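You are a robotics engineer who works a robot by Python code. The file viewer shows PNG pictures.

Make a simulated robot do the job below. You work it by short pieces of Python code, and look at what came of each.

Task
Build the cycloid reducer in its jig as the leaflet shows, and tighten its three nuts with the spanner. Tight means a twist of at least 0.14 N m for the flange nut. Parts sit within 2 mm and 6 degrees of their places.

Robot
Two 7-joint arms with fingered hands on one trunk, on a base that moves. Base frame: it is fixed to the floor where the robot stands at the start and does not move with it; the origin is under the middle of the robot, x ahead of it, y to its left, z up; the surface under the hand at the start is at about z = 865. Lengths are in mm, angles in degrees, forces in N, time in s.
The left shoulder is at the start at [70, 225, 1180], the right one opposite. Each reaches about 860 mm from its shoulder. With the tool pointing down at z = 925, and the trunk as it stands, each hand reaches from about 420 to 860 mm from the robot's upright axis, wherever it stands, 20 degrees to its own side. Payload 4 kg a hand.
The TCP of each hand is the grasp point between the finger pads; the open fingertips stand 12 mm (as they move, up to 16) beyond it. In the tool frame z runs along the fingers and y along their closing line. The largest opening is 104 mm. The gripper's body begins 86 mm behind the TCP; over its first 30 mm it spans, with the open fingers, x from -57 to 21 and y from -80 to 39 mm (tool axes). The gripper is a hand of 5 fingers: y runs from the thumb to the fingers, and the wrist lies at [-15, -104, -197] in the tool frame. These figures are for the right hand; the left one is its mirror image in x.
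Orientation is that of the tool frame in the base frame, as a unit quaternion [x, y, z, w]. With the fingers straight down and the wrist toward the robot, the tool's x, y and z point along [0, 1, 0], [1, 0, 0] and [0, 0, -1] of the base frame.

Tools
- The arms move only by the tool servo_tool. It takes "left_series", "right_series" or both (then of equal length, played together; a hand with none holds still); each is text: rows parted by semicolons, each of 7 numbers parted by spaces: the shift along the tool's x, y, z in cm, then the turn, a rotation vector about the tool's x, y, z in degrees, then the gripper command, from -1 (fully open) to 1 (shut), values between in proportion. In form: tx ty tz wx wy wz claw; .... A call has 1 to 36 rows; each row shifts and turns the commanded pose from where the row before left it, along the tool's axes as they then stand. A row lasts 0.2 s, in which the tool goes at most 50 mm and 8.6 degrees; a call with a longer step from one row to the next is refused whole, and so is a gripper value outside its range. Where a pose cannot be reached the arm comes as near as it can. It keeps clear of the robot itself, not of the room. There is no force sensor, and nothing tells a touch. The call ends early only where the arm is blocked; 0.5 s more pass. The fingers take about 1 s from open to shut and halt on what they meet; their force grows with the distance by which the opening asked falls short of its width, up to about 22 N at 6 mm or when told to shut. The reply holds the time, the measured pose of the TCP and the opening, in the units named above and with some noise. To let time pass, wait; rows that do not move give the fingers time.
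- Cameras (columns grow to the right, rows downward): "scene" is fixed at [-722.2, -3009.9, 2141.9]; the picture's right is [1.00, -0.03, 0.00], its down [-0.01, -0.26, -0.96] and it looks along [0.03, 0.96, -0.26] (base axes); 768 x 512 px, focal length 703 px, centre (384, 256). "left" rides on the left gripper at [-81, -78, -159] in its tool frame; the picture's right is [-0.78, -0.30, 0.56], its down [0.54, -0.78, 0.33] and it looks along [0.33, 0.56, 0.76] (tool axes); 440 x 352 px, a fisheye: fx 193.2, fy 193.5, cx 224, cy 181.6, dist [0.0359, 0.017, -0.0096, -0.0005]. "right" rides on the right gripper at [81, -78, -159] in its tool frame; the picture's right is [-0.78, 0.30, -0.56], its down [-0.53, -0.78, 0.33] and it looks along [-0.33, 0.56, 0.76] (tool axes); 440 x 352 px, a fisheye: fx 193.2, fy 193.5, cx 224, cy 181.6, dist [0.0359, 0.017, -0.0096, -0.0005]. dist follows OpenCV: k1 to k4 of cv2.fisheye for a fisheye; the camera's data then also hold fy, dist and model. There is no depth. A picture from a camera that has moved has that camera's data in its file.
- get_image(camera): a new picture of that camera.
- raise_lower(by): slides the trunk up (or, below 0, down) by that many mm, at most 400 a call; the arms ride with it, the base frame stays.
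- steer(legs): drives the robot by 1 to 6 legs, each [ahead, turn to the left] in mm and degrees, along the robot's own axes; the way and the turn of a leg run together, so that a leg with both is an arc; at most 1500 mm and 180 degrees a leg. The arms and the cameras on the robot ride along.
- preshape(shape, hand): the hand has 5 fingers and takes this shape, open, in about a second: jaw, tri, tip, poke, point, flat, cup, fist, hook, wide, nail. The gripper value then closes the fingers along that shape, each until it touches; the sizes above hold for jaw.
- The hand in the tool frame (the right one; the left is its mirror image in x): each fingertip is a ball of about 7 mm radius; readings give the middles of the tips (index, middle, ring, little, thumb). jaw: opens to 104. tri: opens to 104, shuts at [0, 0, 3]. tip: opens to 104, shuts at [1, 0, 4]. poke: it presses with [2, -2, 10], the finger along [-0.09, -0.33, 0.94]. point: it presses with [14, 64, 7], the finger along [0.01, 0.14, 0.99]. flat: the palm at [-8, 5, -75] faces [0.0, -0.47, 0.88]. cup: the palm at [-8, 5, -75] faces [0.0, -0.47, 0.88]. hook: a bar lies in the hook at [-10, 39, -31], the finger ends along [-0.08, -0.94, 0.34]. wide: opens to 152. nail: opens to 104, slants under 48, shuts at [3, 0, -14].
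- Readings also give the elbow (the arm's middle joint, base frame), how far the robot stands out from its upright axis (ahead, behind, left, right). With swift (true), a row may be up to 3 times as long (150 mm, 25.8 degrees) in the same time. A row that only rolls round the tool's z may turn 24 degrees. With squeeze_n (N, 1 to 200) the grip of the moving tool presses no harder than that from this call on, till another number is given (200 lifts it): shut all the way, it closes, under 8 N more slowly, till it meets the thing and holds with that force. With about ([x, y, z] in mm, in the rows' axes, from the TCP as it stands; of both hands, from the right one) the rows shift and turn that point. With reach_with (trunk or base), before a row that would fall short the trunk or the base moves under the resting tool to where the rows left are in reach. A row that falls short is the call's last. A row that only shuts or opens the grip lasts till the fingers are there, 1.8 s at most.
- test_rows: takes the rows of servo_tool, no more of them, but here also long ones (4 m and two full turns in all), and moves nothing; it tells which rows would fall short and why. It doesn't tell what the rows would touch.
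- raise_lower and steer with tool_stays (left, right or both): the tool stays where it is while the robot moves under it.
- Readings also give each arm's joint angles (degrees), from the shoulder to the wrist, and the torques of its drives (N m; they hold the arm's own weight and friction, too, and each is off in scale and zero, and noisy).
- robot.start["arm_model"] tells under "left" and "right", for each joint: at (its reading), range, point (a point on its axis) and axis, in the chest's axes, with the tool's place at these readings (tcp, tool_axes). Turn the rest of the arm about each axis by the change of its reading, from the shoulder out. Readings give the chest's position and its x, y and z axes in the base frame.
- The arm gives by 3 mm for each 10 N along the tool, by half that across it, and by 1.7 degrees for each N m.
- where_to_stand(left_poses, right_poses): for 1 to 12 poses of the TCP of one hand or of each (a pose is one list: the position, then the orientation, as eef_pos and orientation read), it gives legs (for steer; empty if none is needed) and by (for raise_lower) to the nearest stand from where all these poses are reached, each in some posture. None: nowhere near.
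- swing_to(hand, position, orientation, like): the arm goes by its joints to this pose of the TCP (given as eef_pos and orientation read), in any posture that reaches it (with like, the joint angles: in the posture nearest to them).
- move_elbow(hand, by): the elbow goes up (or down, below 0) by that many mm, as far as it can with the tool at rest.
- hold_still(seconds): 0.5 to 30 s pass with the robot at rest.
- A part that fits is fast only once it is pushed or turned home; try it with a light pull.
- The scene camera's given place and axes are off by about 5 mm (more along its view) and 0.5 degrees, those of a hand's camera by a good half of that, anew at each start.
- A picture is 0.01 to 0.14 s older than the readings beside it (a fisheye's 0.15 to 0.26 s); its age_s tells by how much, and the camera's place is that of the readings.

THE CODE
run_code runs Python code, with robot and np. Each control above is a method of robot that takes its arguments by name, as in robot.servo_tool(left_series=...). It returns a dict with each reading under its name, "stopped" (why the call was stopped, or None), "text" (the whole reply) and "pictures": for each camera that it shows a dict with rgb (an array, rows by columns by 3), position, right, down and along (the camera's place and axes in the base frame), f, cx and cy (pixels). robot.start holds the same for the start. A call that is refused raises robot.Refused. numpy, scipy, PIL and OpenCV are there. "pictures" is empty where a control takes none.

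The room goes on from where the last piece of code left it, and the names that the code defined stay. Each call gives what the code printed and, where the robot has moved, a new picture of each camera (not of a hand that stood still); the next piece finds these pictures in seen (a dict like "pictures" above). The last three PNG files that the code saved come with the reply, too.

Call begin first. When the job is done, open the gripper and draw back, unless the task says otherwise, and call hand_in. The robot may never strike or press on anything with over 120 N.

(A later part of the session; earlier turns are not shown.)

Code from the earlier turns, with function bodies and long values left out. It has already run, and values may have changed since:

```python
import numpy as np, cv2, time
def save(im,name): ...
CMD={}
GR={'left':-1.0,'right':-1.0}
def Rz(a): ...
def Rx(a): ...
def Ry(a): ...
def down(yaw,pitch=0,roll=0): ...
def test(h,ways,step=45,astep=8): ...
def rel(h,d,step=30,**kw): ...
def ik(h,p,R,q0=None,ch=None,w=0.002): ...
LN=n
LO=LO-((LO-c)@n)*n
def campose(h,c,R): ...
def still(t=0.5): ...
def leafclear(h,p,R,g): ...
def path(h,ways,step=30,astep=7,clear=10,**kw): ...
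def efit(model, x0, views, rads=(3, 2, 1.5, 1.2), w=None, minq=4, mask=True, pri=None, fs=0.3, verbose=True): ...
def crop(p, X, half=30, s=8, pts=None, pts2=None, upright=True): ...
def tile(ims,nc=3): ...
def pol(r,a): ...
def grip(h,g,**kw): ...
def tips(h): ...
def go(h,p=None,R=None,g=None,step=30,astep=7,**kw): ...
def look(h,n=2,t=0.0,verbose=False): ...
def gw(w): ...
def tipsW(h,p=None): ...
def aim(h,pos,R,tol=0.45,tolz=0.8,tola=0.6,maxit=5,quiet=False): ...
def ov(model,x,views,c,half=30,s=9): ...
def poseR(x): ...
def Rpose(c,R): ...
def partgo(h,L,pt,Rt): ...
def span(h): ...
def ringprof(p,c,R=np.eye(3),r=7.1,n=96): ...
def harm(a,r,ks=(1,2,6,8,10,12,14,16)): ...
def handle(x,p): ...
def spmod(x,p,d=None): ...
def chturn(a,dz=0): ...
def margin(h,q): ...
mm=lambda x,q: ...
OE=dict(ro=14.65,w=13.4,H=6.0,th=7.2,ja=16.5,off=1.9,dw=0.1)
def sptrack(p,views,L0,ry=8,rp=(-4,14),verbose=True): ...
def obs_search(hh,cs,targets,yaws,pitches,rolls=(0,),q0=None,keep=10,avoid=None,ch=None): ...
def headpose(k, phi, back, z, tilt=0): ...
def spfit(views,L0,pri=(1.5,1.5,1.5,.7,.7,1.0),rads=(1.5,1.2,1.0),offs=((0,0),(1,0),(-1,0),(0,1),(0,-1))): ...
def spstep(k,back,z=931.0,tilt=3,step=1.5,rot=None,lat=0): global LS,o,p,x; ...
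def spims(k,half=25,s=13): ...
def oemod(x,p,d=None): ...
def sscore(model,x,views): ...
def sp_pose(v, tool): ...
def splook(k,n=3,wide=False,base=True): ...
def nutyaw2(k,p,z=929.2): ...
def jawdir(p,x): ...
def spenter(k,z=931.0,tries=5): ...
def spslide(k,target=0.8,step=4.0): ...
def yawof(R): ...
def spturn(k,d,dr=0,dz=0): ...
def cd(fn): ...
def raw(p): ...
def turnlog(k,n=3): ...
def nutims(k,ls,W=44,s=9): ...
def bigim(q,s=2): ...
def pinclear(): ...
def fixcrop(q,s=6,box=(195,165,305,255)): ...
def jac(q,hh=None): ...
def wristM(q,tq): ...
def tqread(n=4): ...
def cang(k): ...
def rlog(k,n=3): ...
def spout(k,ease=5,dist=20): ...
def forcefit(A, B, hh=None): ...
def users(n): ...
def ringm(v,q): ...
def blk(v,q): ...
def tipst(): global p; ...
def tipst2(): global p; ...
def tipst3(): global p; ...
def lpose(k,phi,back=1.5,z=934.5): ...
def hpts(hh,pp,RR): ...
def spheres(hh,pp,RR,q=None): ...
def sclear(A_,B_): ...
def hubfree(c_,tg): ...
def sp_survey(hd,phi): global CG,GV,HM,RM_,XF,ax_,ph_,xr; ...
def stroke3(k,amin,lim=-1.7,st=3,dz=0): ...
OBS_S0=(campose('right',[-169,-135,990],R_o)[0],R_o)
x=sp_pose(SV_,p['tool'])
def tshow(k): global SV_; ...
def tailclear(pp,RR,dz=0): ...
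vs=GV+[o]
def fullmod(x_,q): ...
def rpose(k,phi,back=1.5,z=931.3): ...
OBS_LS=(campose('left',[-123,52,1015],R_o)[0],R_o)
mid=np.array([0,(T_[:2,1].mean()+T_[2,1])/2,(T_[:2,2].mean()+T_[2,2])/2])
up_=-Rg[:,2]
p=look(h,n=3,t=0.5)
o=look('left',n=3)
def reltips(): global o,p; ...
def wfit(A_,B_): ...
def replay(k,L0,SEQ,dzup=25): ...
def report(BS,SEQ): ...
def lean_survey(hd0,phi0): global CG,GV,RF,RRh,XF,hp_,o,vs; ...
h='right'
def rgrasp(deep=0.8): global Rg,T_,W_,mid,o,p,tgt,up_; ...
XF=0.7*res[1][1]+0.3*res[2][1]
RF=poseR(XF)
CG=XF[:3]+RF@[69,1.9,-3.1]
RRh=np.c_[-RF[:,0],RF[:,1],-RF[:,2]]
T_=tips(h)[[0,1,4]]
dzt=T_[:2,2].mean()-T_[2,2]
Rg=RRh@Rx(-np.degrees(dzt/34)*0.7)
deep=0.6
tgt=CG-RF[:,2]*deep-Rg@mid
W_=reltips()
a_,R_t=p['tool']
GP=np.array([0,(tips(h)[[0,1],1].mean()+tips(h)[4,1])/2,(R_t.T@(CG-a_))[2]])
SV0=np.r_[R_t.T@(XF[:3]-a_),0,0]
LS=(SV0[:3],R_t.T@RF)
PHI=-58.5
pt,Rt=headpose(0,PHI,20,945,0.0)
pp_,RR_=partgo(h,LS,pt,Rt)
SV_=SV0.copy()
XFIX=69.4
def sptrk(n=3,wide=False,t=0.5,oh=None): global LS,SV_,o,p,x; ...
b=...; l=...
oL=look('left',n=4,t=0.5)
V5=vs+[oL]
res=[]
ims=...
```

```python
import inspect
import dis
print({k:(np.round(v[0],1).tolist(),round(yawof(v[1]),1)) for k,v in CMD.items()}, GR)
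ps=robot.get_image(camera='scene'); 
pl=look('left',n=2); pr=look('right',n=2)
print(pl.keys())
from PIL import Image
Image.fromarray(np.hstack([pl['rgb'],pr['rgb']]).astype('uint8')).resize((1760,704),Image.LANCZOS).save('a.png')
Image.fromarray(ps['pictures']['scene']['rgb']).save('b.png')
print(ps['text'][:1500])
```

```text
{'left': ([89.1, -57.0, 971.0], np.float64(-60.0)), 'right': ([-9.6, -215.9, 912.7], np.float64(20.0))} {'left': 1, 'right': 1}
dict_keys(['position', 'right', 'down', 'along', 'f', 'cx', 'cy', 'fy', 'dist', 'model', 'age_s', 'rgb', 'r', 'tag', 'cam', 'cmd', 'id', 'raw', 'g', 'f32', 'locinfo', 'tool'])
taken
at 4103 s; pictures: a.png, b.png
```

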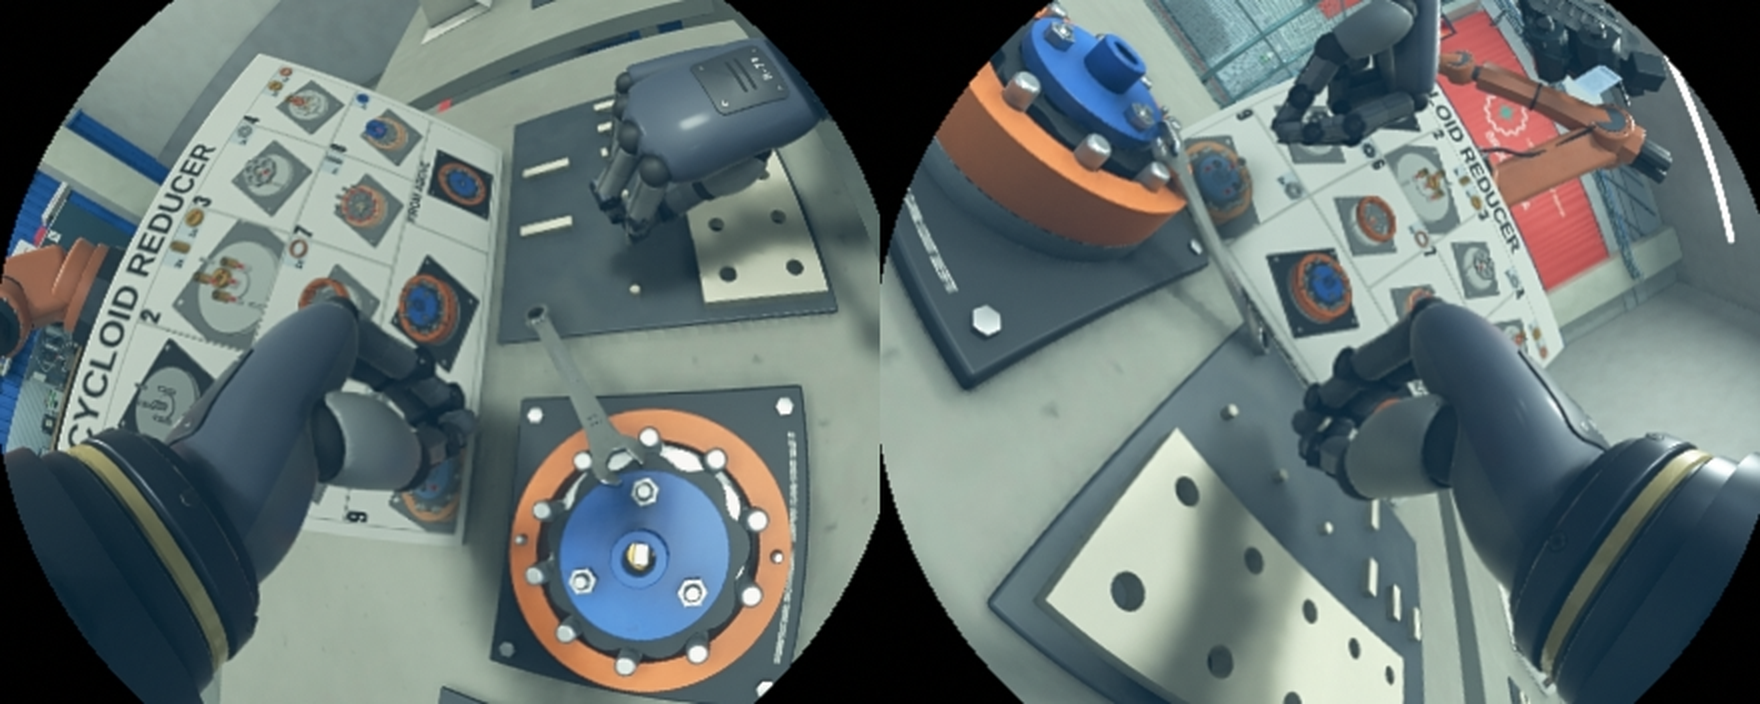

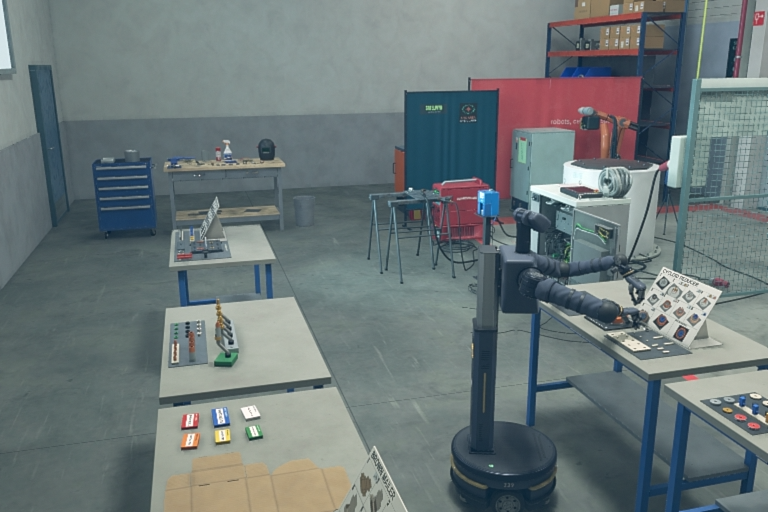

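```python
print(OBS_LS[0],yawof(OBS_LS[1]),np.round(OBS_LS[1],2))
path('left',[(CMD['left'][0]+[0,0,15],None),OBS_LS],step=20)
o=look('left',n=3,t=0.5); p=look('right',n=3)
print(np.round(RRh,2),yawof(RRh))
save(tile(ov(fullmod,XF,[o,p],XF[:3]+RF@[15,0,0],35,7)+ov(fullmod,XF,[o,p],XF[:3]+RF@[130,0,0],35,7),2),'a.png')
BR=np.array([18.5,-262.7,879.2])
print(test('right',[(CMD['right'][0]+[0,0,45],None),(CG-RRh[:,2]*60,RRh),(CG,RRh),(CG+[0,0,20],RRh),(CG+[-5,-55,22],RRh),(BR+[0,0,25],down(87)),(BR,down(87))]))
```

```text
[ 59.005  -2.249 971.904] -59.999999999999986 [[ 0.7   0.38  0.6 ]
 [ 0.66 -0.66 -0.35]
 [ 0.26  0.64 -0.72]]
[[-0.49  0.87 -0.1 ]
 [ 0.8   0.49  0.34]
 [ 0.34  0.08 -0.94]] 29.451286322767913
every row is in reach
right fingertips at the last pose, as now bent (base frame): [[589.0, 78.0, 875.0], [607.0, 82.0, 875.0], [624.0, 76.0, 942.0], [635.0, 77.0, 947.0], [600.0, 72.0, 876.0]]
at 4105 s; pictures: scene, left, a.png
```

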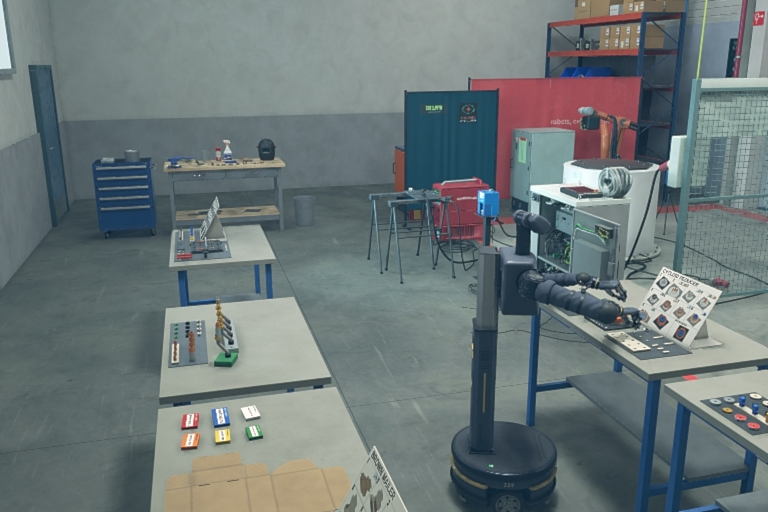

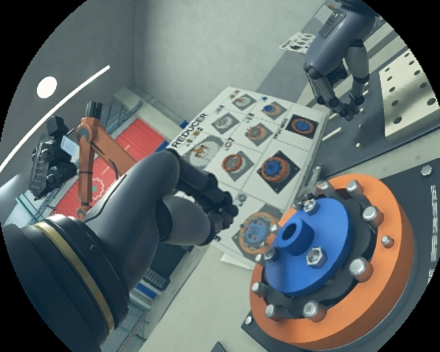

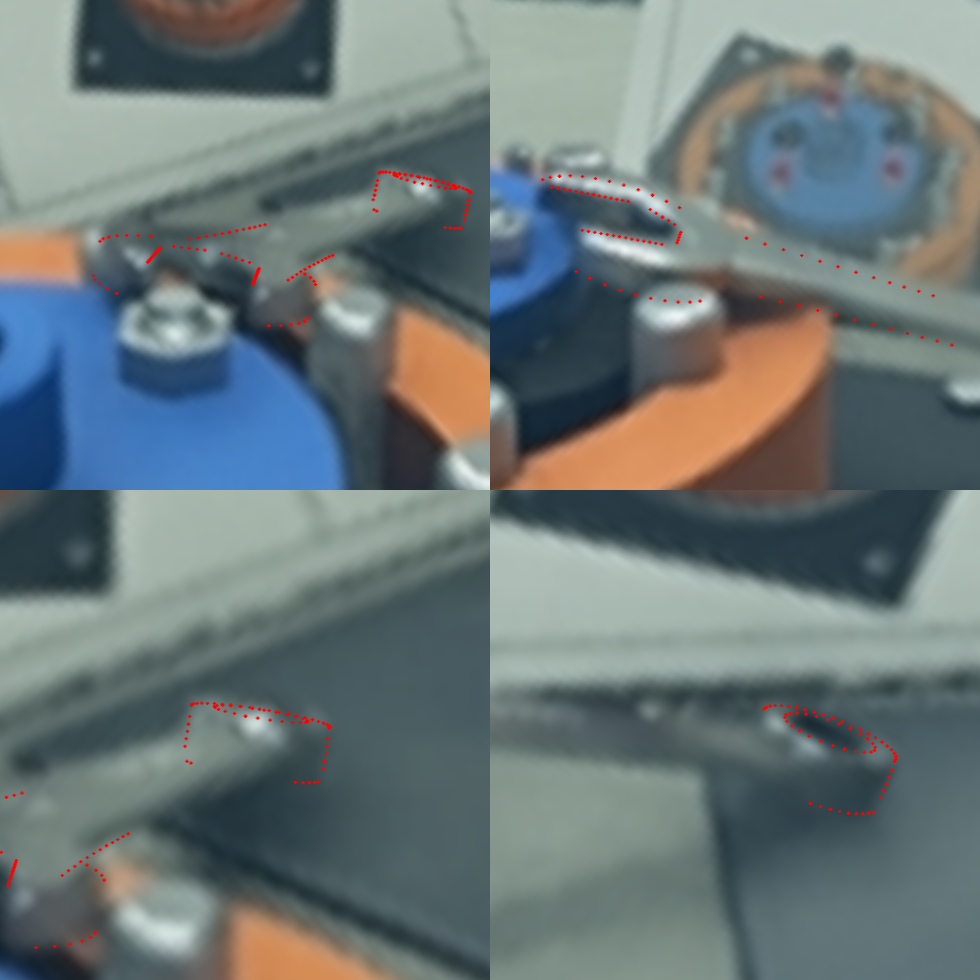

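```python
h='right'
A_=spheres('left',*CMD['left'])
print([round(sclear(A_,spheres('right',CG-RRh[:,2]*d,RRh)),0) for d in (0,20,60)], round(sclear(A_,spheres('right',CG+[0,0,20],RRh))))
rgrasp(deep=0.4)
print(span(h))
save(tile([crop(p,CG,35,7),crop(o,CG,35,7)],2),'a.png')
```

```text
[70.0, 72.0, 84.0] 65
[[8.4, 16.6, 4.1], [-9.0, 17.5, 3.9], [-0.2, -16.9, 2.5]]
aim right 0 [ 0.47  0.1  -0.23] [-0.19 -0.05 -0.26]
tips in spanner frame [[-8.33, 16.13, 4.74], [9.07, 17.11, 4.93], [0.46, -17.36, 4.7]]
tips in spanner frame [[-8.76, 16.5, 0.13], [8.63, 17.47, 0.32], [0.01, -17.0, 0.1]]
tips in spanner frame [[-9.12, 15.89, -1.31], [8.27, 16.87, -1.13], [-0.34, -17.6, -1.34]]
tips in spanner frame [[-8.27, 16.97, -0.22], [9.13, 17.94, -0.04], [0.5, -16.53, -0.25]]
33.5
at 4118 s; pictures: scene, right, a.png
```

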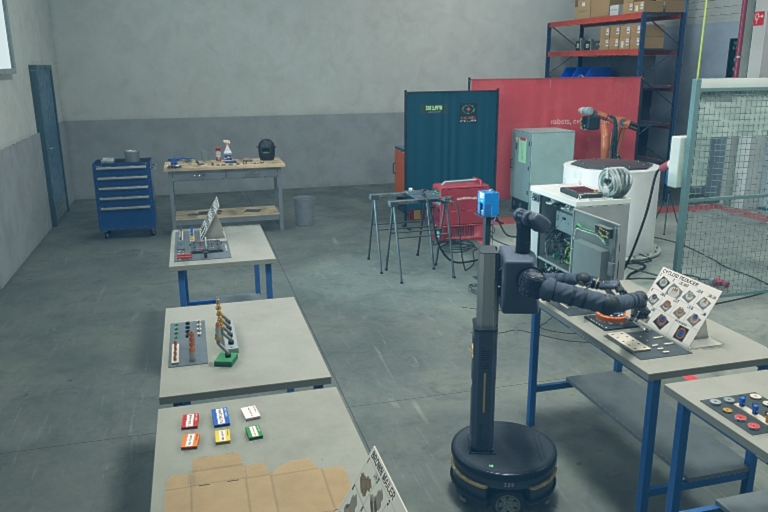

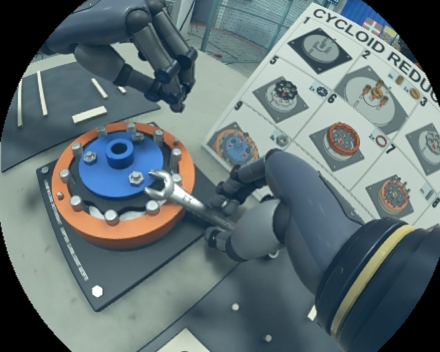

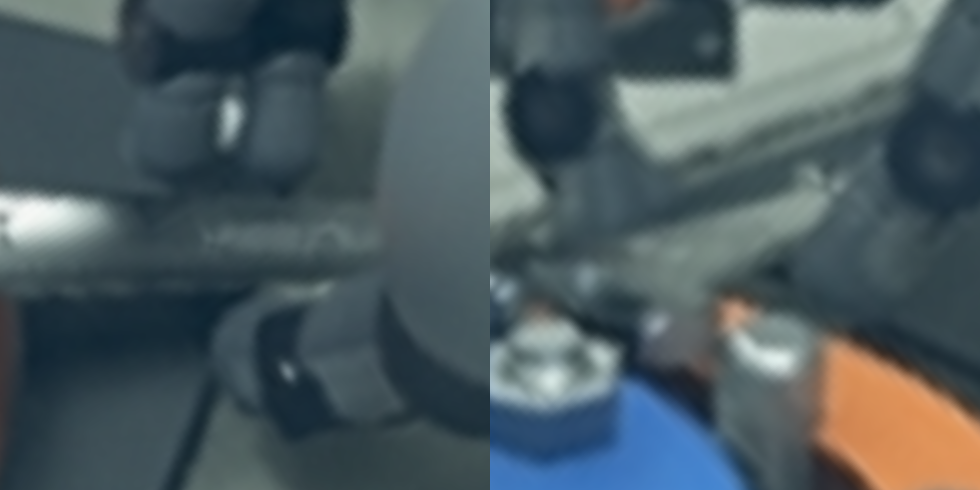

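```python
P0_,R0_=CMD[h]; Pm_,Rm_=p['tool']
Lc=Rm_.T@(CG-Pm_); Rrel=RF.T@Rm_
print(np.round(Lc,1),np.round(P0_-Pm_,1))
def spp(c,phi,sl): 
    R_=Rz(phi)@Ry(sl)@Rrel; return (np.array(c,float)-R_@Lc,R_)
ways=[(P0_+[0,0,18],R0_,None,6),(*spp([38,-160,922],-50,10),None,14),(*spp([20,-240,905],-15,0),None,16),(*spp([18.5,-262.7,890],-3,0),None,10),(*spp([18.5,-262.7,880.5],-3,0),None,4)]
print(test(h,[(w[0],w[1]) for w in ways])[:60], yawof(ways[-1][1]), np.round(ways[-1][0],1))
grip(h,1,squeeze_n=5); s_=span(h); print('span',s_,tips(h)[[0,1,4]].tolist())
if s_>22.5:
    path(h,ways,astep=7)
    print('span',span(h),tips(h)[[0,1,4]].tolist())
p=look(h,n=1)
print(np.round(p['tool'][0]-CMD[h][0],1), np.round(tipsW(h,p)[[0,1,4]],1).tolist())
save(tile([crop(p,p['tool'][0],100,4)],1),'a.png')
```

```text
[ 0.2 -0.4  3. ] [0.2 0.2 0.4]
every row is in reach
right fingertips at the last pose, as  87.28130791224393 [  18.7 -262.5  883.6]
span 25.0 [[9.7, 11.7, 3.9], [-9.6, 12.0, 4.0], [0.5, -13.3, 2.8]]
span 25.200000000000003 [[8.0, 11.9, 3.8], [-8.4, 11.0, 4.4], [0.5, -13.3, 2.8]]
[-1.1 -1.  -0.3] [[10.2, -251.1, 880.1], [26.5, -252.7, 879.4], [16.5, -276.6, 879.8]]
at 4123 s; pictures: scene, right, a.png
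```

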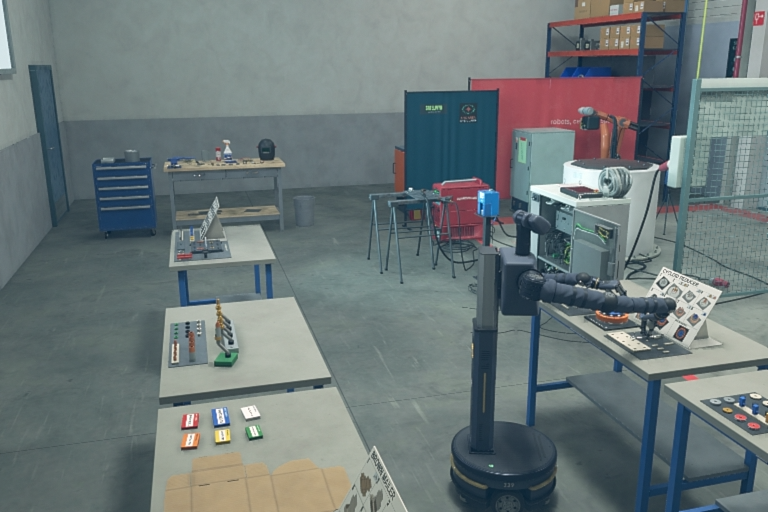

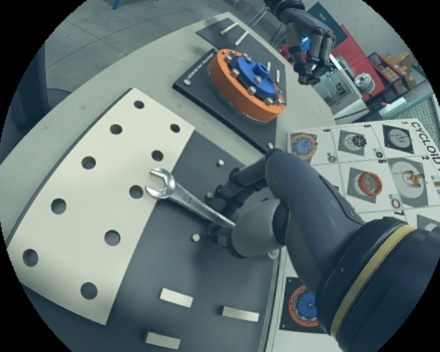

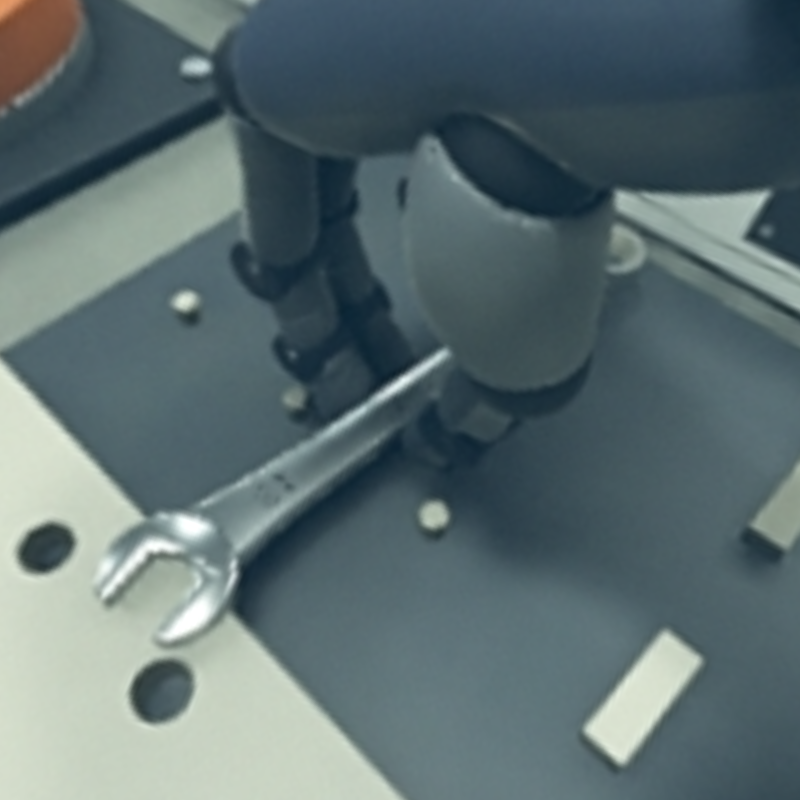

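```python
rel(h,[0,0,-0.5],step=2)
grip(h,gw(17)); still(0.5); print(span(h))
path(h,[(CMD[h][0]+[0,0,25],None,None,6),(CMD[h][0]+[0,0,90],None,None,20)])
p=look(h,n=3,t=0.3); PB=[p]
save(tile([crop(p,np.array([18.5,-262.7,879]),110,4)],1),'a.png')
```

```text
30.900000000000002
Traceback (most recent call last):
  File "code300", line 4, in <module>
    p=look(h,n=3,t=0.3); PB=[p]
  File "code16", line 3, in still
    def still(t=0.5): upd(robot.hold_still(seconds=t))
                          ~~~~~~~~~~~~~~~~^^^^^^^^^^^
Refused: 0.3 is not a number from 0.5 to 30
at 4127 s; pictures: scene, right
```

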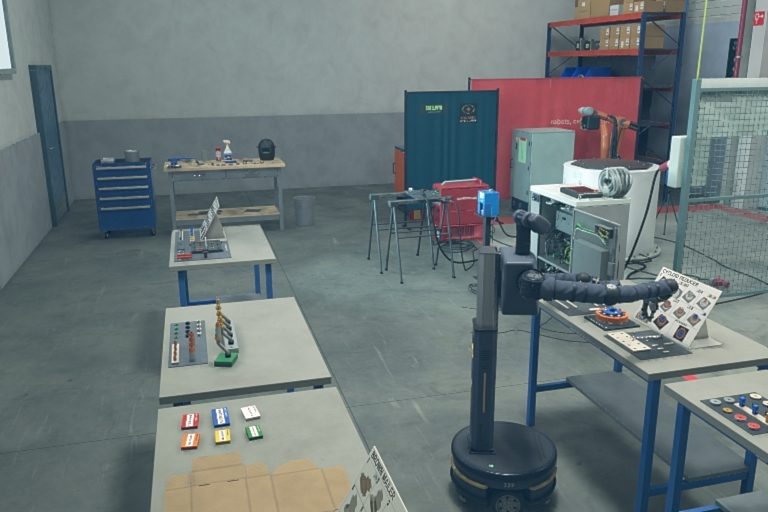

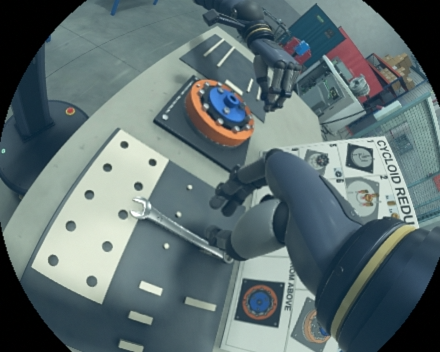

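```python
PB=[look(h,n=3,t=0.5)]
for cpos,yw in (([0,-310,1110],50),([-30,-270,1110],10)):
    pp_,RR_=campose('right',cpos,down(yw)); print(np.round(pp_),round(sclear(spheres('left',*CMD['left']),spheres('right',pp_,RR_))))
    path('right',[(pp_,RR_)],step=20); PB.append(look('right',n=3,t=0.5))
save(tile([crop(v,np.array([22,-262.7,879]),100,3) for v in PB],3),'a.png')
```

```text
[ 112. -302.  951.] 249
[  61. -336.  951.] 243
at 4132 s; pictures: scene, right, a.png
```

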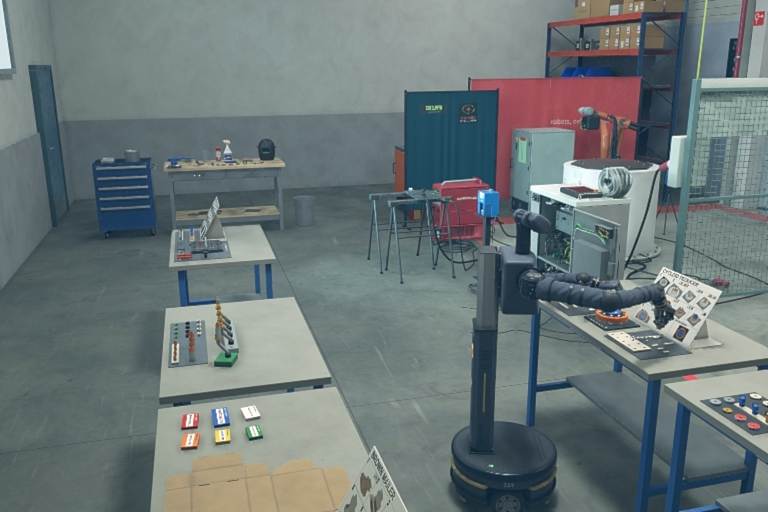

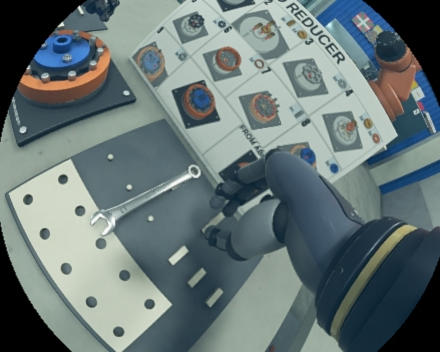

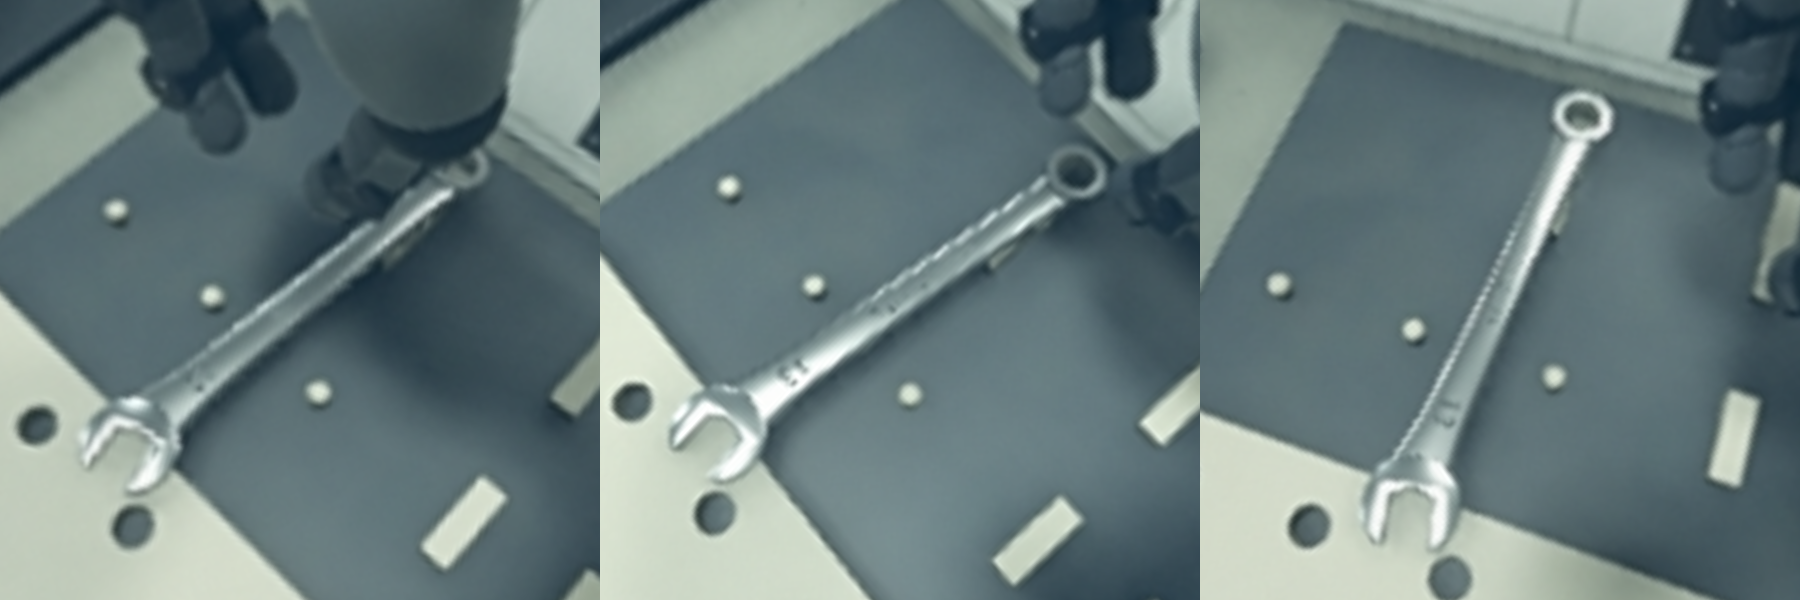

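```python
best=None
for dx in (-3,0,3):
  for dy in (-3,0,3):
    for dph in (-2,0,2):
        xx=efit(fullmod,Rpose(np.array([-50.,-261,883.4])+[dx,dy,0],Rz(-3+dph)@Ry(1.0)),PB,rads=(2.5,1.5,1.0),mask=False,pri=(4,4,2,2,2,3),minq=3,verbose=False); s_=sscore(fullmod,xx,PB)
        if best is None or s_>best[0]: best=(s_,xx)
XF=efit(fullmod,best[1],PB,rads=(1.2,1.0),mask=False,pri=(2,2,2,3,3,3),minq=3,verbose=False); RF=poseR(XF); CG=XF[:3]+RF@[68.5,1.9,-3]
print(np.round(XF,1),round(best[0],1),'CG',np.round(CG,1),'ring',np.round(XF[:3]+RF@[150,1.9,1.4],1),'roll %.1f slope %.1f'%(np.degrees(np.arcsin(RF[2,1])),np.degrees(np.arcsin(-RF[2,0]))))
save(tile(ov(fullmod,XF,PB,XF[:3]+RF@[15,0,0],35,7)+ov(fullmod,XF,PB,XF[:3]+RF@[130,0,0],35,7),3),'a.png')
```

```text
[ -50.7 -259.6  881.8   11.4   -0.1   -3.8] 17.4 CG [  17.7 -261.6  878.5] ring [  99.1 -267.8  881.9] roll 11.4 slope 0.6
at 4132 s; pictures: a.png
```

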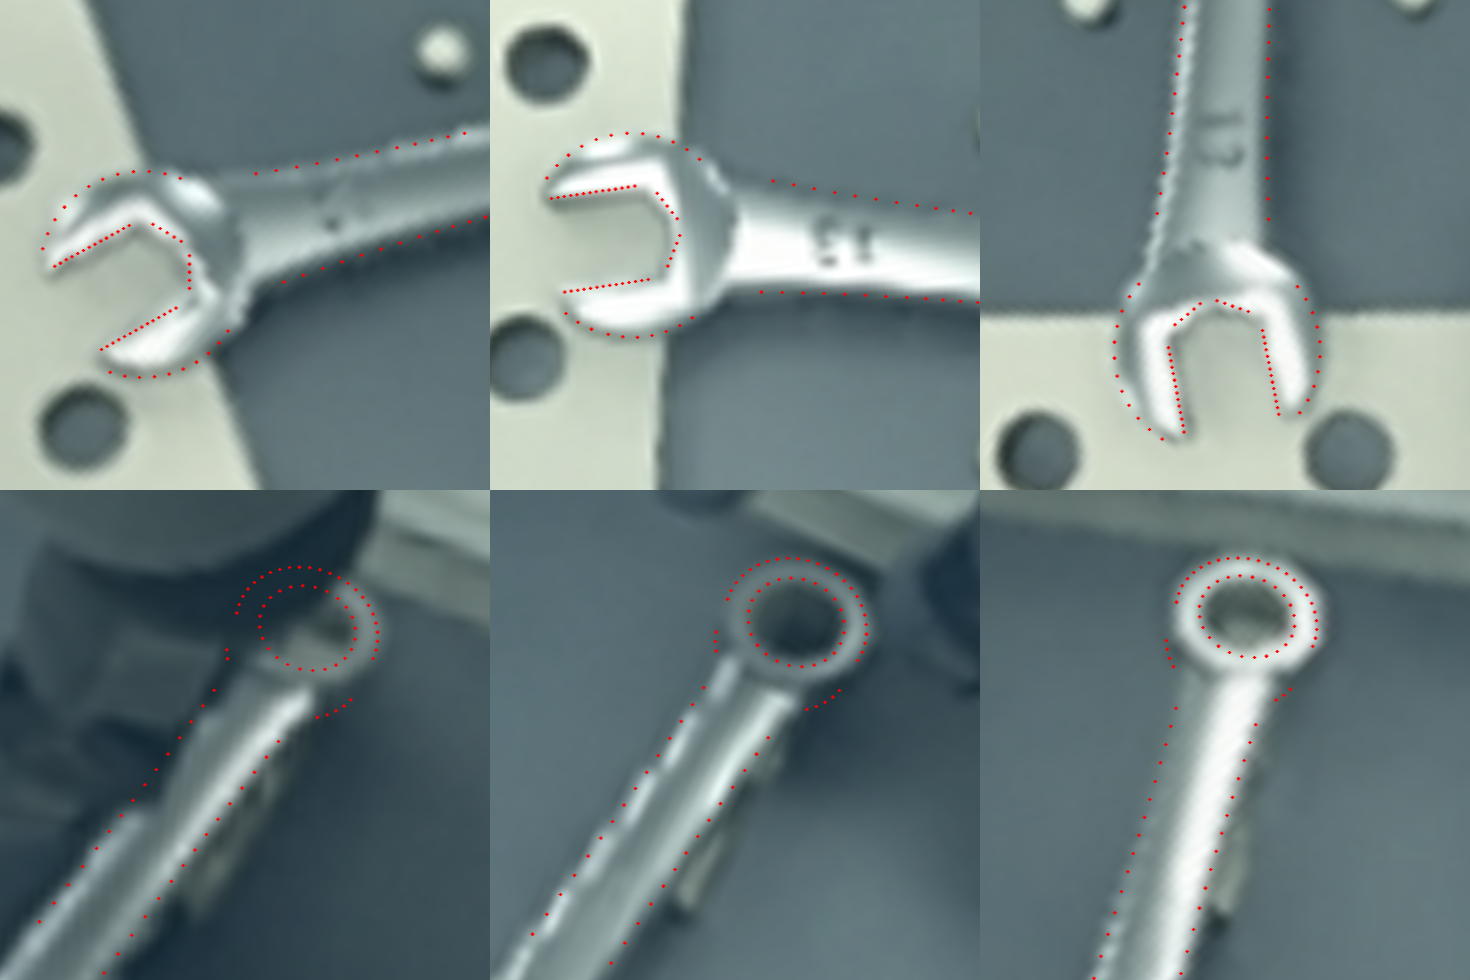

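```python
PARK_R=(np.array([-40.,-440,945]),down(10))
Rl=down(-93.8)
print(test('right',[PARK_R])[:50], round(sclear(spheres('right',*PARK_R),spheres('left',CG+[0,0,2],Rl))), round(sclear(spheres('right',*PARK_R),spheres('left',CG+[0,0,80],down(-60)))))
path('right',[PARK_R],step=20)
w1=(np.array([45.,-150,985]),down(-60)); w2=(np.array([17.7,-261.6,950]),Rl)
print(test('left',[(CMD['left'][0]+[0,0,15],CMD['left'][1]),w1,w2,(CG+[0,0,2],Rl)])[:200])
path('left',[(CMD['left'][0]+[0,0,15],None),w1],step=20); PL=[look('left',n=3,t=0.5)]
path('left',[w2],step=20); PL.append(look('left',n=3,t=0.5)); PB.append(look('right',n=3))
save(tile([crop(v,np.array([22,-262.7,879]),100,3) for v in PL+PB[-1:]],3),'a.png')
```

```text
every row is in reach
right fingertips at the last 120 81
every row is in reach
left fingertips at the last pose, as now bent (base frame): [[587.0, 68.0, 880.0], [604.0, 73.0, 880.0], [619.0, 81.0, 949.0], [630.0, 84.0, 954.0], [595.0, 72.0, 882.0]]
at 4140 s; pictures: scene, right, left, a.png
```

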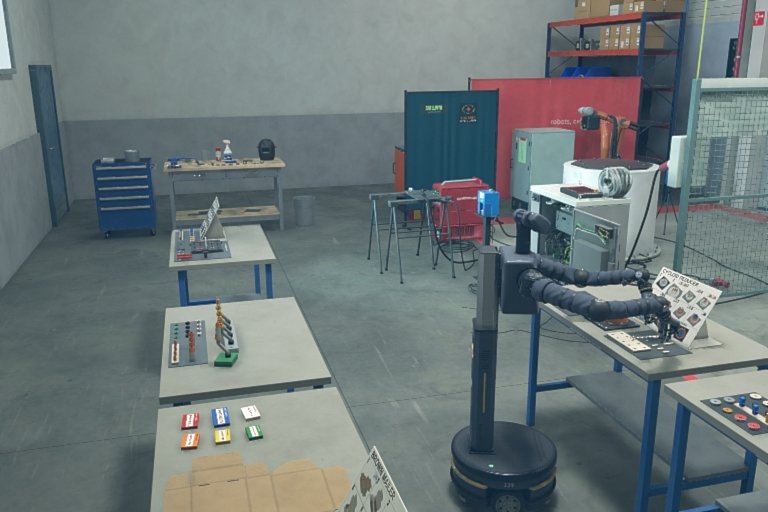

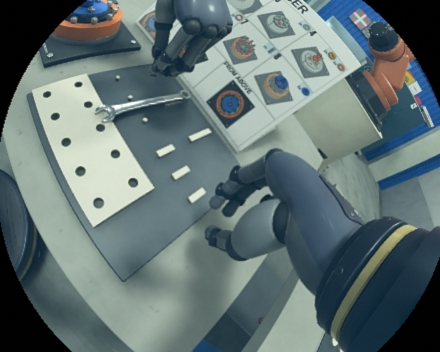

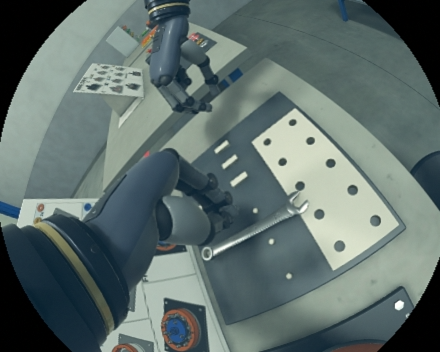

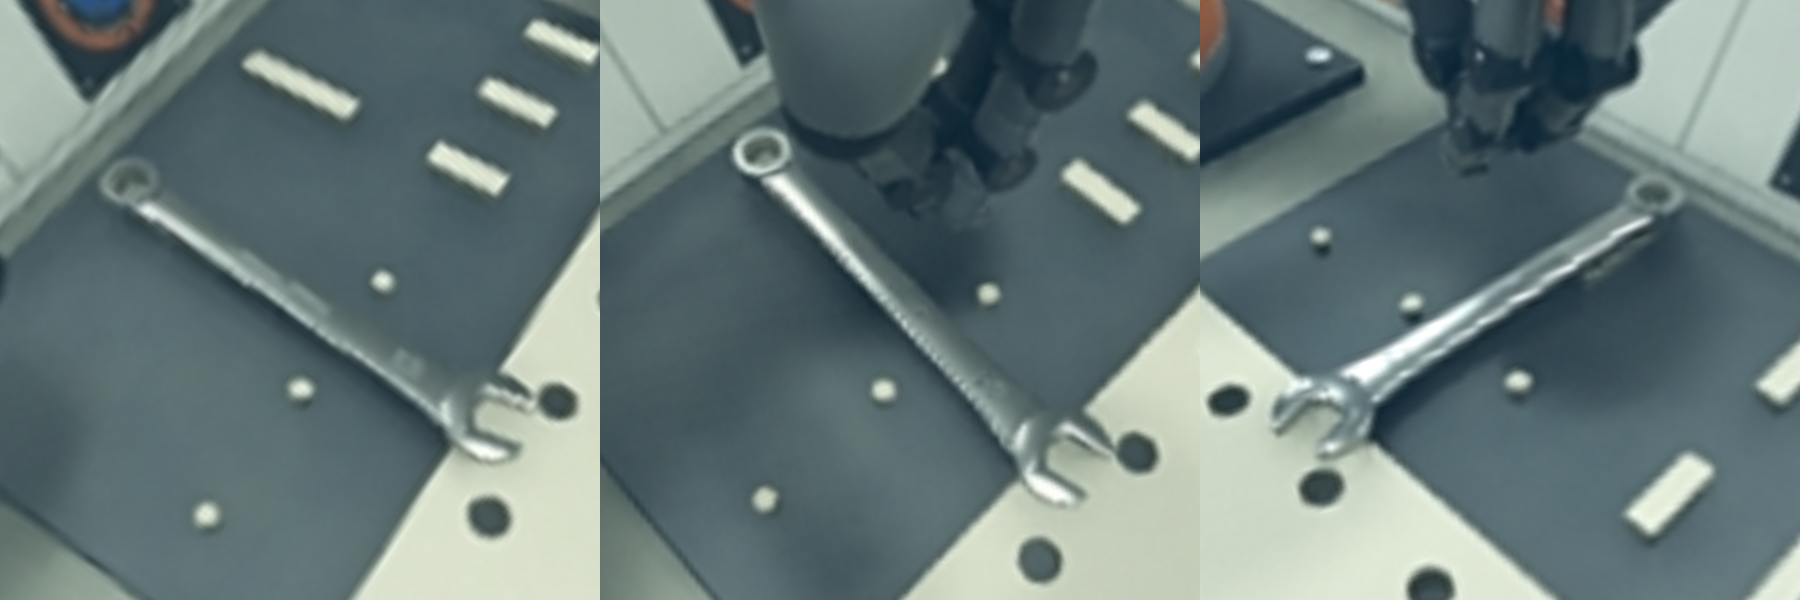

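```python
for vs in (PL,PB,PL+PB):
    best=None
    for dz in (-1,0,1):
      for ro in (-6,0,6):
        xx=efit(fullmod,np.array([-50.7,-259.6,882.8+dz,ro,0.8,-3.8]),vs,rads=(1.5,1.0,1.0),mask=False,pri=(2,2,2,3,2,2),minq=3,verbose=False); s_=sscore(fullmod,xx,vs)
        if best is None or s_>best[0]: best=(s_,xx)
    XF=best[1]; RF=poseR(XF); CG=XF[:3]+RF@[68.5,1.9,-3]
    print(np.round(XF,1),round(best[0],1),'CG',np.round(CG,1),'ring',np.round(XF[:3]+RF@[150,1.9,1.4],1),'roll %.1f slope %.1f'%(np.degrees(np.arcsin(RF[2,1])),np.degrees(np.arcsin(-RF[2,0]))))
save(tile(ov(fullmod,XF,PL+PB[-2:],XF[:3]+RF@[15,0,0],35,6)+ov(fullmod,XF,PL+PB[-2:],XF[:3]+RF@[130,0,0],35,6),4),'a.png')
```

```text
[ -49.6 -260.8  879.2  -11.5    0.8   -3.9] 9.4 CG [  18.8 -264.2  875.8] ring [ 100.2 -269.   880. ] roll -11.6 slope 0.1
[ -51.  -259.3  880.3   13.2   -0.9   -3.9] 23.5 CG [  17.5 -261.4  877.9] ring [  98.8 -268.   882.2] roll 13.3 slope -0.0
[ -51.5 -259.9  883.5    0.9    0.4   -3.8] 29.8 CG [  16.9 -262.5  879.9] ring [  98.3 -267.9  883.6] roll 0.9 slope 0.5
at 4140 s; pictures: a.png
```

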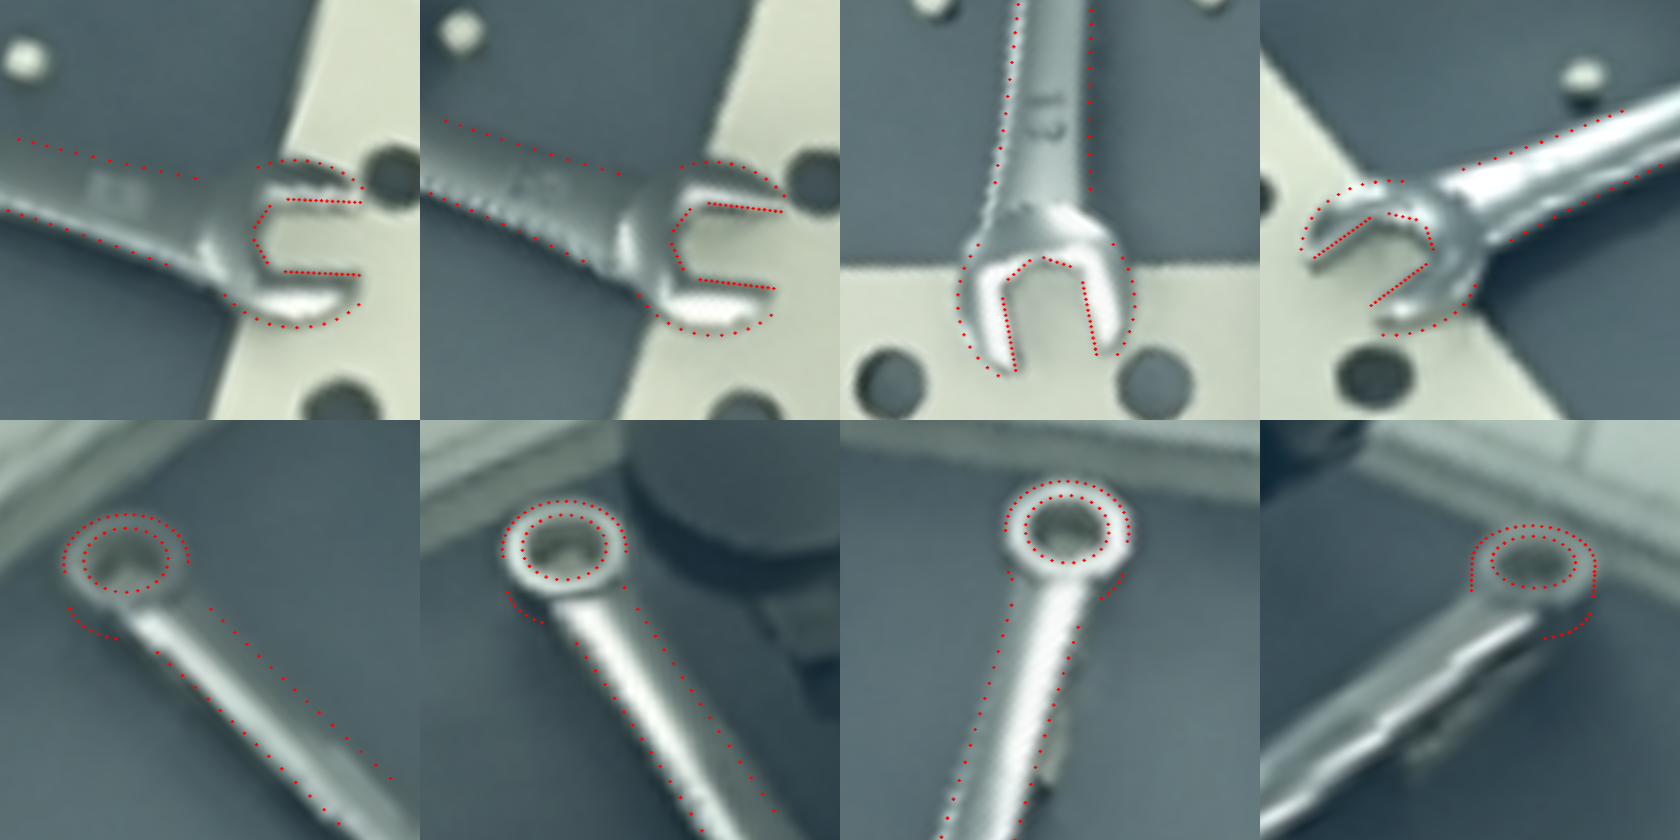

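```python
h='left'
RF=Rz(-3.8)@Ry(0.8); CG=np.array([17.0,-262.5,879.5]); RLh=np.c_[RF[:,0],-RF[:,1],-RF[:,2]]
def reltips():
    global p,o
    p=look(h,n=3,t=0.5); o=look('left' if h=='right' else 'right',n=3); W_=(tipsW(h,p)[[0,1,4]]-CG)@RF; print('tips in spanner frame',np.round(W_,2).tolist()); return W_
def lgrasp(deep=0.6,w=17):
    global T_,mid,Rg,tgt,up_,p,o,W_
    grip(h,gw(w),squeeze_n=6); still(); T_=tips(h)[[0,1,4]]; print(T_.tolist())
    mid=np.array([0,(T_[:2,1].mean()+T_[2,1])/2,(T_[:2,2].mean()+T_[2,2])/2]); dzt=T_[:2,2].mean()-T_[2,2]
    Rg=RLh@Rx(-np.degrees(dzt/34)); tgt=CG-Rg@mid; up_=-Rg[:,2]; print(yawof(Rg),np.round(tgt,1))
    path(h,[(tgt+up_*22,Rg,None,10)],step=15,astep=5)
    aim(h,tgt+up_*22,Rg,tol=0.6,tolz=0.8,maxit=4)
    p=look(h,n=2,t=0.5); CMD[h]=p['tool']; go(h,tgt+up_*5,Rg,step=3); W_=reltips()
    for i in range(5):
        e_=np.array([W_[:,0].mean(),(W_[:2,1].mean()+W_[2,1])/2,(W_[:2,2].mean()+W_[2,2])/2+deep])
        if abs(e_[2])<0.3 and abs(e_[1])<0.7 and abs(e_[0])<1.5: break
        rel(h,-RF@e_,step=1.5); W_=reltips()
lgrasp(0.6)
print(span(h)); tipst3()
save(tile([crop(p,CG,35,7),crop(o,CG,35,7)],2),'a.png')
```

```text
[[-8.3, 14.9, 3.6], [8.9, 16.1, 3.7], [0.0, -17.0, 3.0]]
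-93.7847045161901 [  17.  -263.2  882.8]
aim left 4 [-0.74 -0.31 -0.42] [-0.15  0.56 -0.25]
tips in spanner frame [[-8.25, -14.14, 4.39], [8.95, -15.31, 4.34], [0.0, 17.78, 4.43]]
tips in spanner frame [[-9.09, -16.8, -0.76], [8.11, -17.98, -0.81], [-0.84, 15.11, -0.72]]
tips in spanner frame [[-8.55, -15.14, 0.19], [8.65, -16.32, 0.14], [-0.28, 16.78, 0.22]]
tips in spanner frame [[-8.39, -15.22, -1.1], [8.81, -16.4, -1.16], [-0.14, 16.7, -1.04]]
tips in spanner frame [[-8.46, -16.32, -0.29], [8.74, -17.5, -0.33], [-0.21, 15.59, -0.22]]
tips in spanner frame [[-9.13, -15.41, -0.68], [8.07, -16.59, -0.74], [-0.86, 16.51, -0.63]]
31.9
tips [[6.9, -277.2, 879.1], [24.0, -279.6, 878.8], [17.3, -245.9, 879.0]] lag [-1.  1.  0.] tool [[-8.3, 14.9, 3.6], [8.9, 16.1, 3.7], [0.0, -17.0, 3.0]] M [-0.83  0.06  0.02] tq [19.74, 0.39, 2.24, 4.52]
at 4157 s; pictures: scene, left, a.png
```

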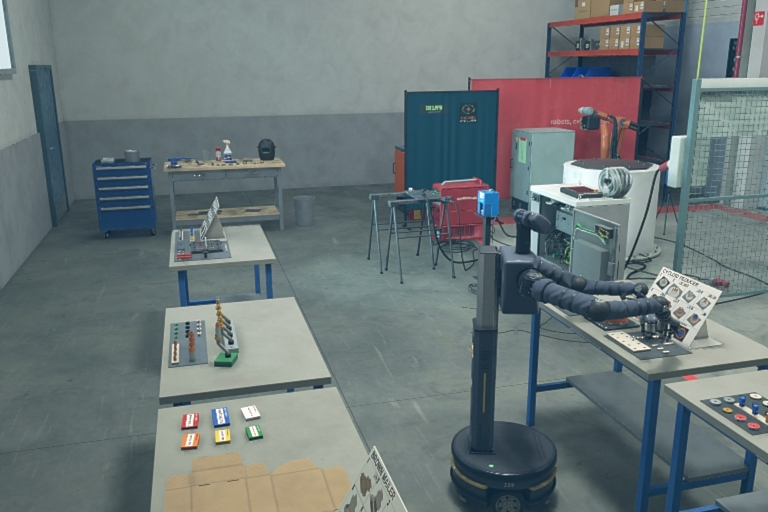

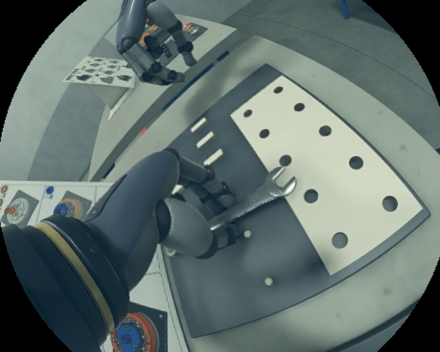

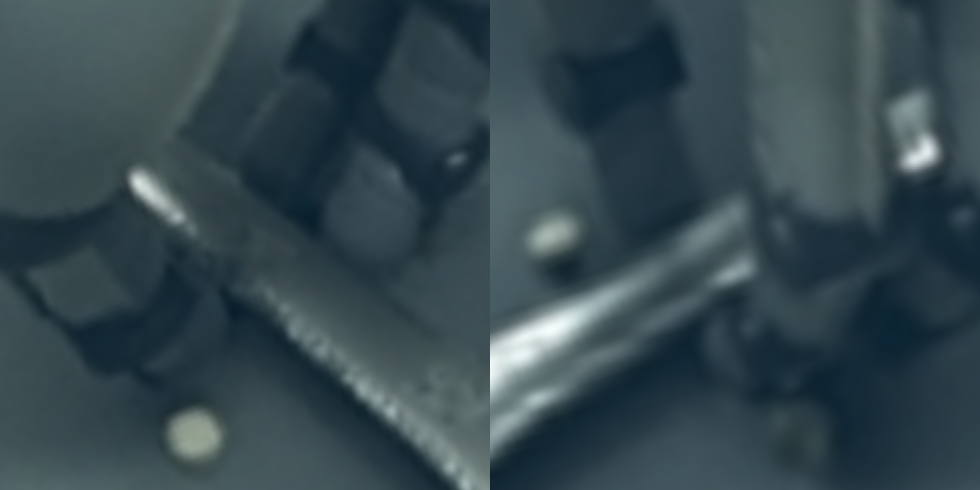

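```python
print(OE['ja'],LO,LN)
def toolfor(pt,Rt,L=np.array([-68.5,1.9,0.5])):
    R_=Rt@np.diag([1.,-1,-1]); return pt-R_@L,R_
for phi,back,z_,tl in ((2,16.5,931.3,3),(2,16.5,931.3,6),(0,15.5,931.3,6),(0,15.5,931.3,7),(0,8,931.2,5),(0,1,931,3),(-15,1,931,3),(-30,1,931,3),(-24,16.5,931,3)):
    pp_,RR_=toolfor(*headpose(0,phi,back,z_,tl))
    print(phi,back,tl,np.round(pp_,1),'tail %.1f'%tailclear(pp_,RR_),'leaf %.0f'%leafclear('left',pp_,RR_,1),'hands %.0f'%sclear(spheres('left',pp_,RR_),spheres('right',*OBS_S0)))
a_=toolfor(*headpose(0,0,15.5,931.3,6)); b_=toolfor(*headpose(0,-30,1,931,3))
print(test('left',[(CMD[h][0]+[0,0,80],CMD[h][1]),(a_[0]+[0,0,25],a_[1]),a_,b_])[:150])
print(test('right',[(OBS_S0[0]+[0,0,40],OBS_S0[1]),OBS_S0])[:100])
```

```text
14.5 [133.554   9.954 869.878] [-0.857 -0.006  0.515]
2 16.5 3 [ 79.7 -31.1 935.4] tail 0.8 leaf 32 hands 139
2 16.5 6 [ 79.4 -31.1 939. ] tail 5.8 leaf 35 hands 138
0 15.5 6 [ 78.7 -34.2 939. ] tail 6.4 leaf 37 hands 135
0 15.5 7 [ 78.6 -34.2 940.1] tail 8.2 leaf 38 hands 135
0 8 5 [ 71.6 -36.1 937.7] tail 10.9 leaf 42 hands 130
0 1 3 [ 65.  -37.9 935.1] tail 13.3 leaf 45 hands 125
-15 1 3 [ 63.2 -55.9 935.1] tail 17.8 leaf 53 hands 108
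-30 1 3 [ 56.8 -72.8 935.1] tail 31.4 leaf 67 hands 90
-24 16.5 3 [ 75.2 -68.8 935.1] tail 11.8 leaf 48 hands 103
every row is in reach
left fingertips at the last pose, as now bent (base frame): [[578.0, 258.0, 929.0], [594.0, 253.0, 930.0], [612.0, 271.0, 990.0]
every row is in reach
right fingertips at the last pose, as now bent (base frame): [[514.0, 99.0, 92
at 4157 s; pictures: scene
```

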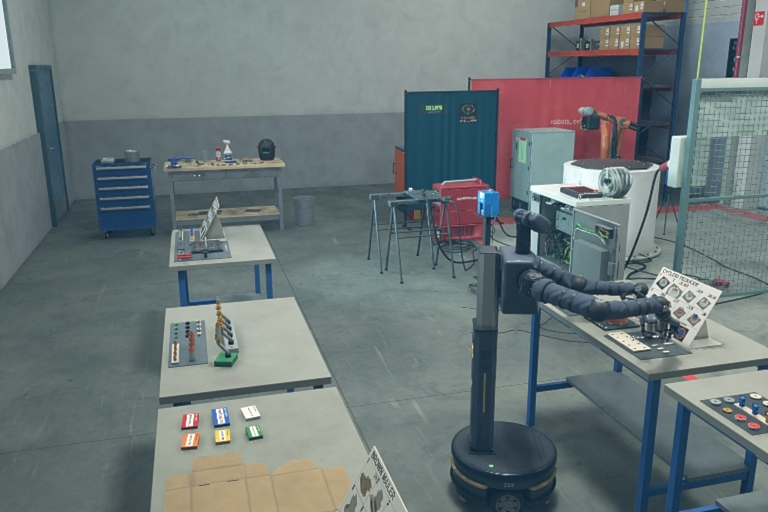

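```python
grip(h,1,squeeze_n=6); s_=span(h); print('span',s_,tips(h)[[0,1,4]].tolist())
if s_>22.5:
    path(h,[(CMD[h][0]+[0,0,14],None,None,4)])
    print('span',span(h),tips(h)[[0,1,4]].tolist())
    XFIX=-68.5; SV_=np.array([-68.5,1.9,0.5,0,0]); 
    print(sptrk(wide=True),np.round(SV_,1),np.round(x,1))
    save(tile(ov(oemod,x,[p,o],x[:3]+[15,0,0],35,8),2),'a.png')
```

```text
span 24.200000000000003 [[-8.7, 11.8, 3.8], [9.0, 12.5, 4.2], [-0.1, -12.4, 2.5]]
span 24.9 [[-8.6, 12.5, 4.2], [8.4, 10.8, 4.3], [-0.1, -12.4, 2.5]]
9.044412021258433 [-68.4   0.1  -0.1   0.3  -0.4] [ -51.6 -259.8  897.9    0.4    1.    -5.2]
at 4160 s; pictures: scene, left, a.png
```

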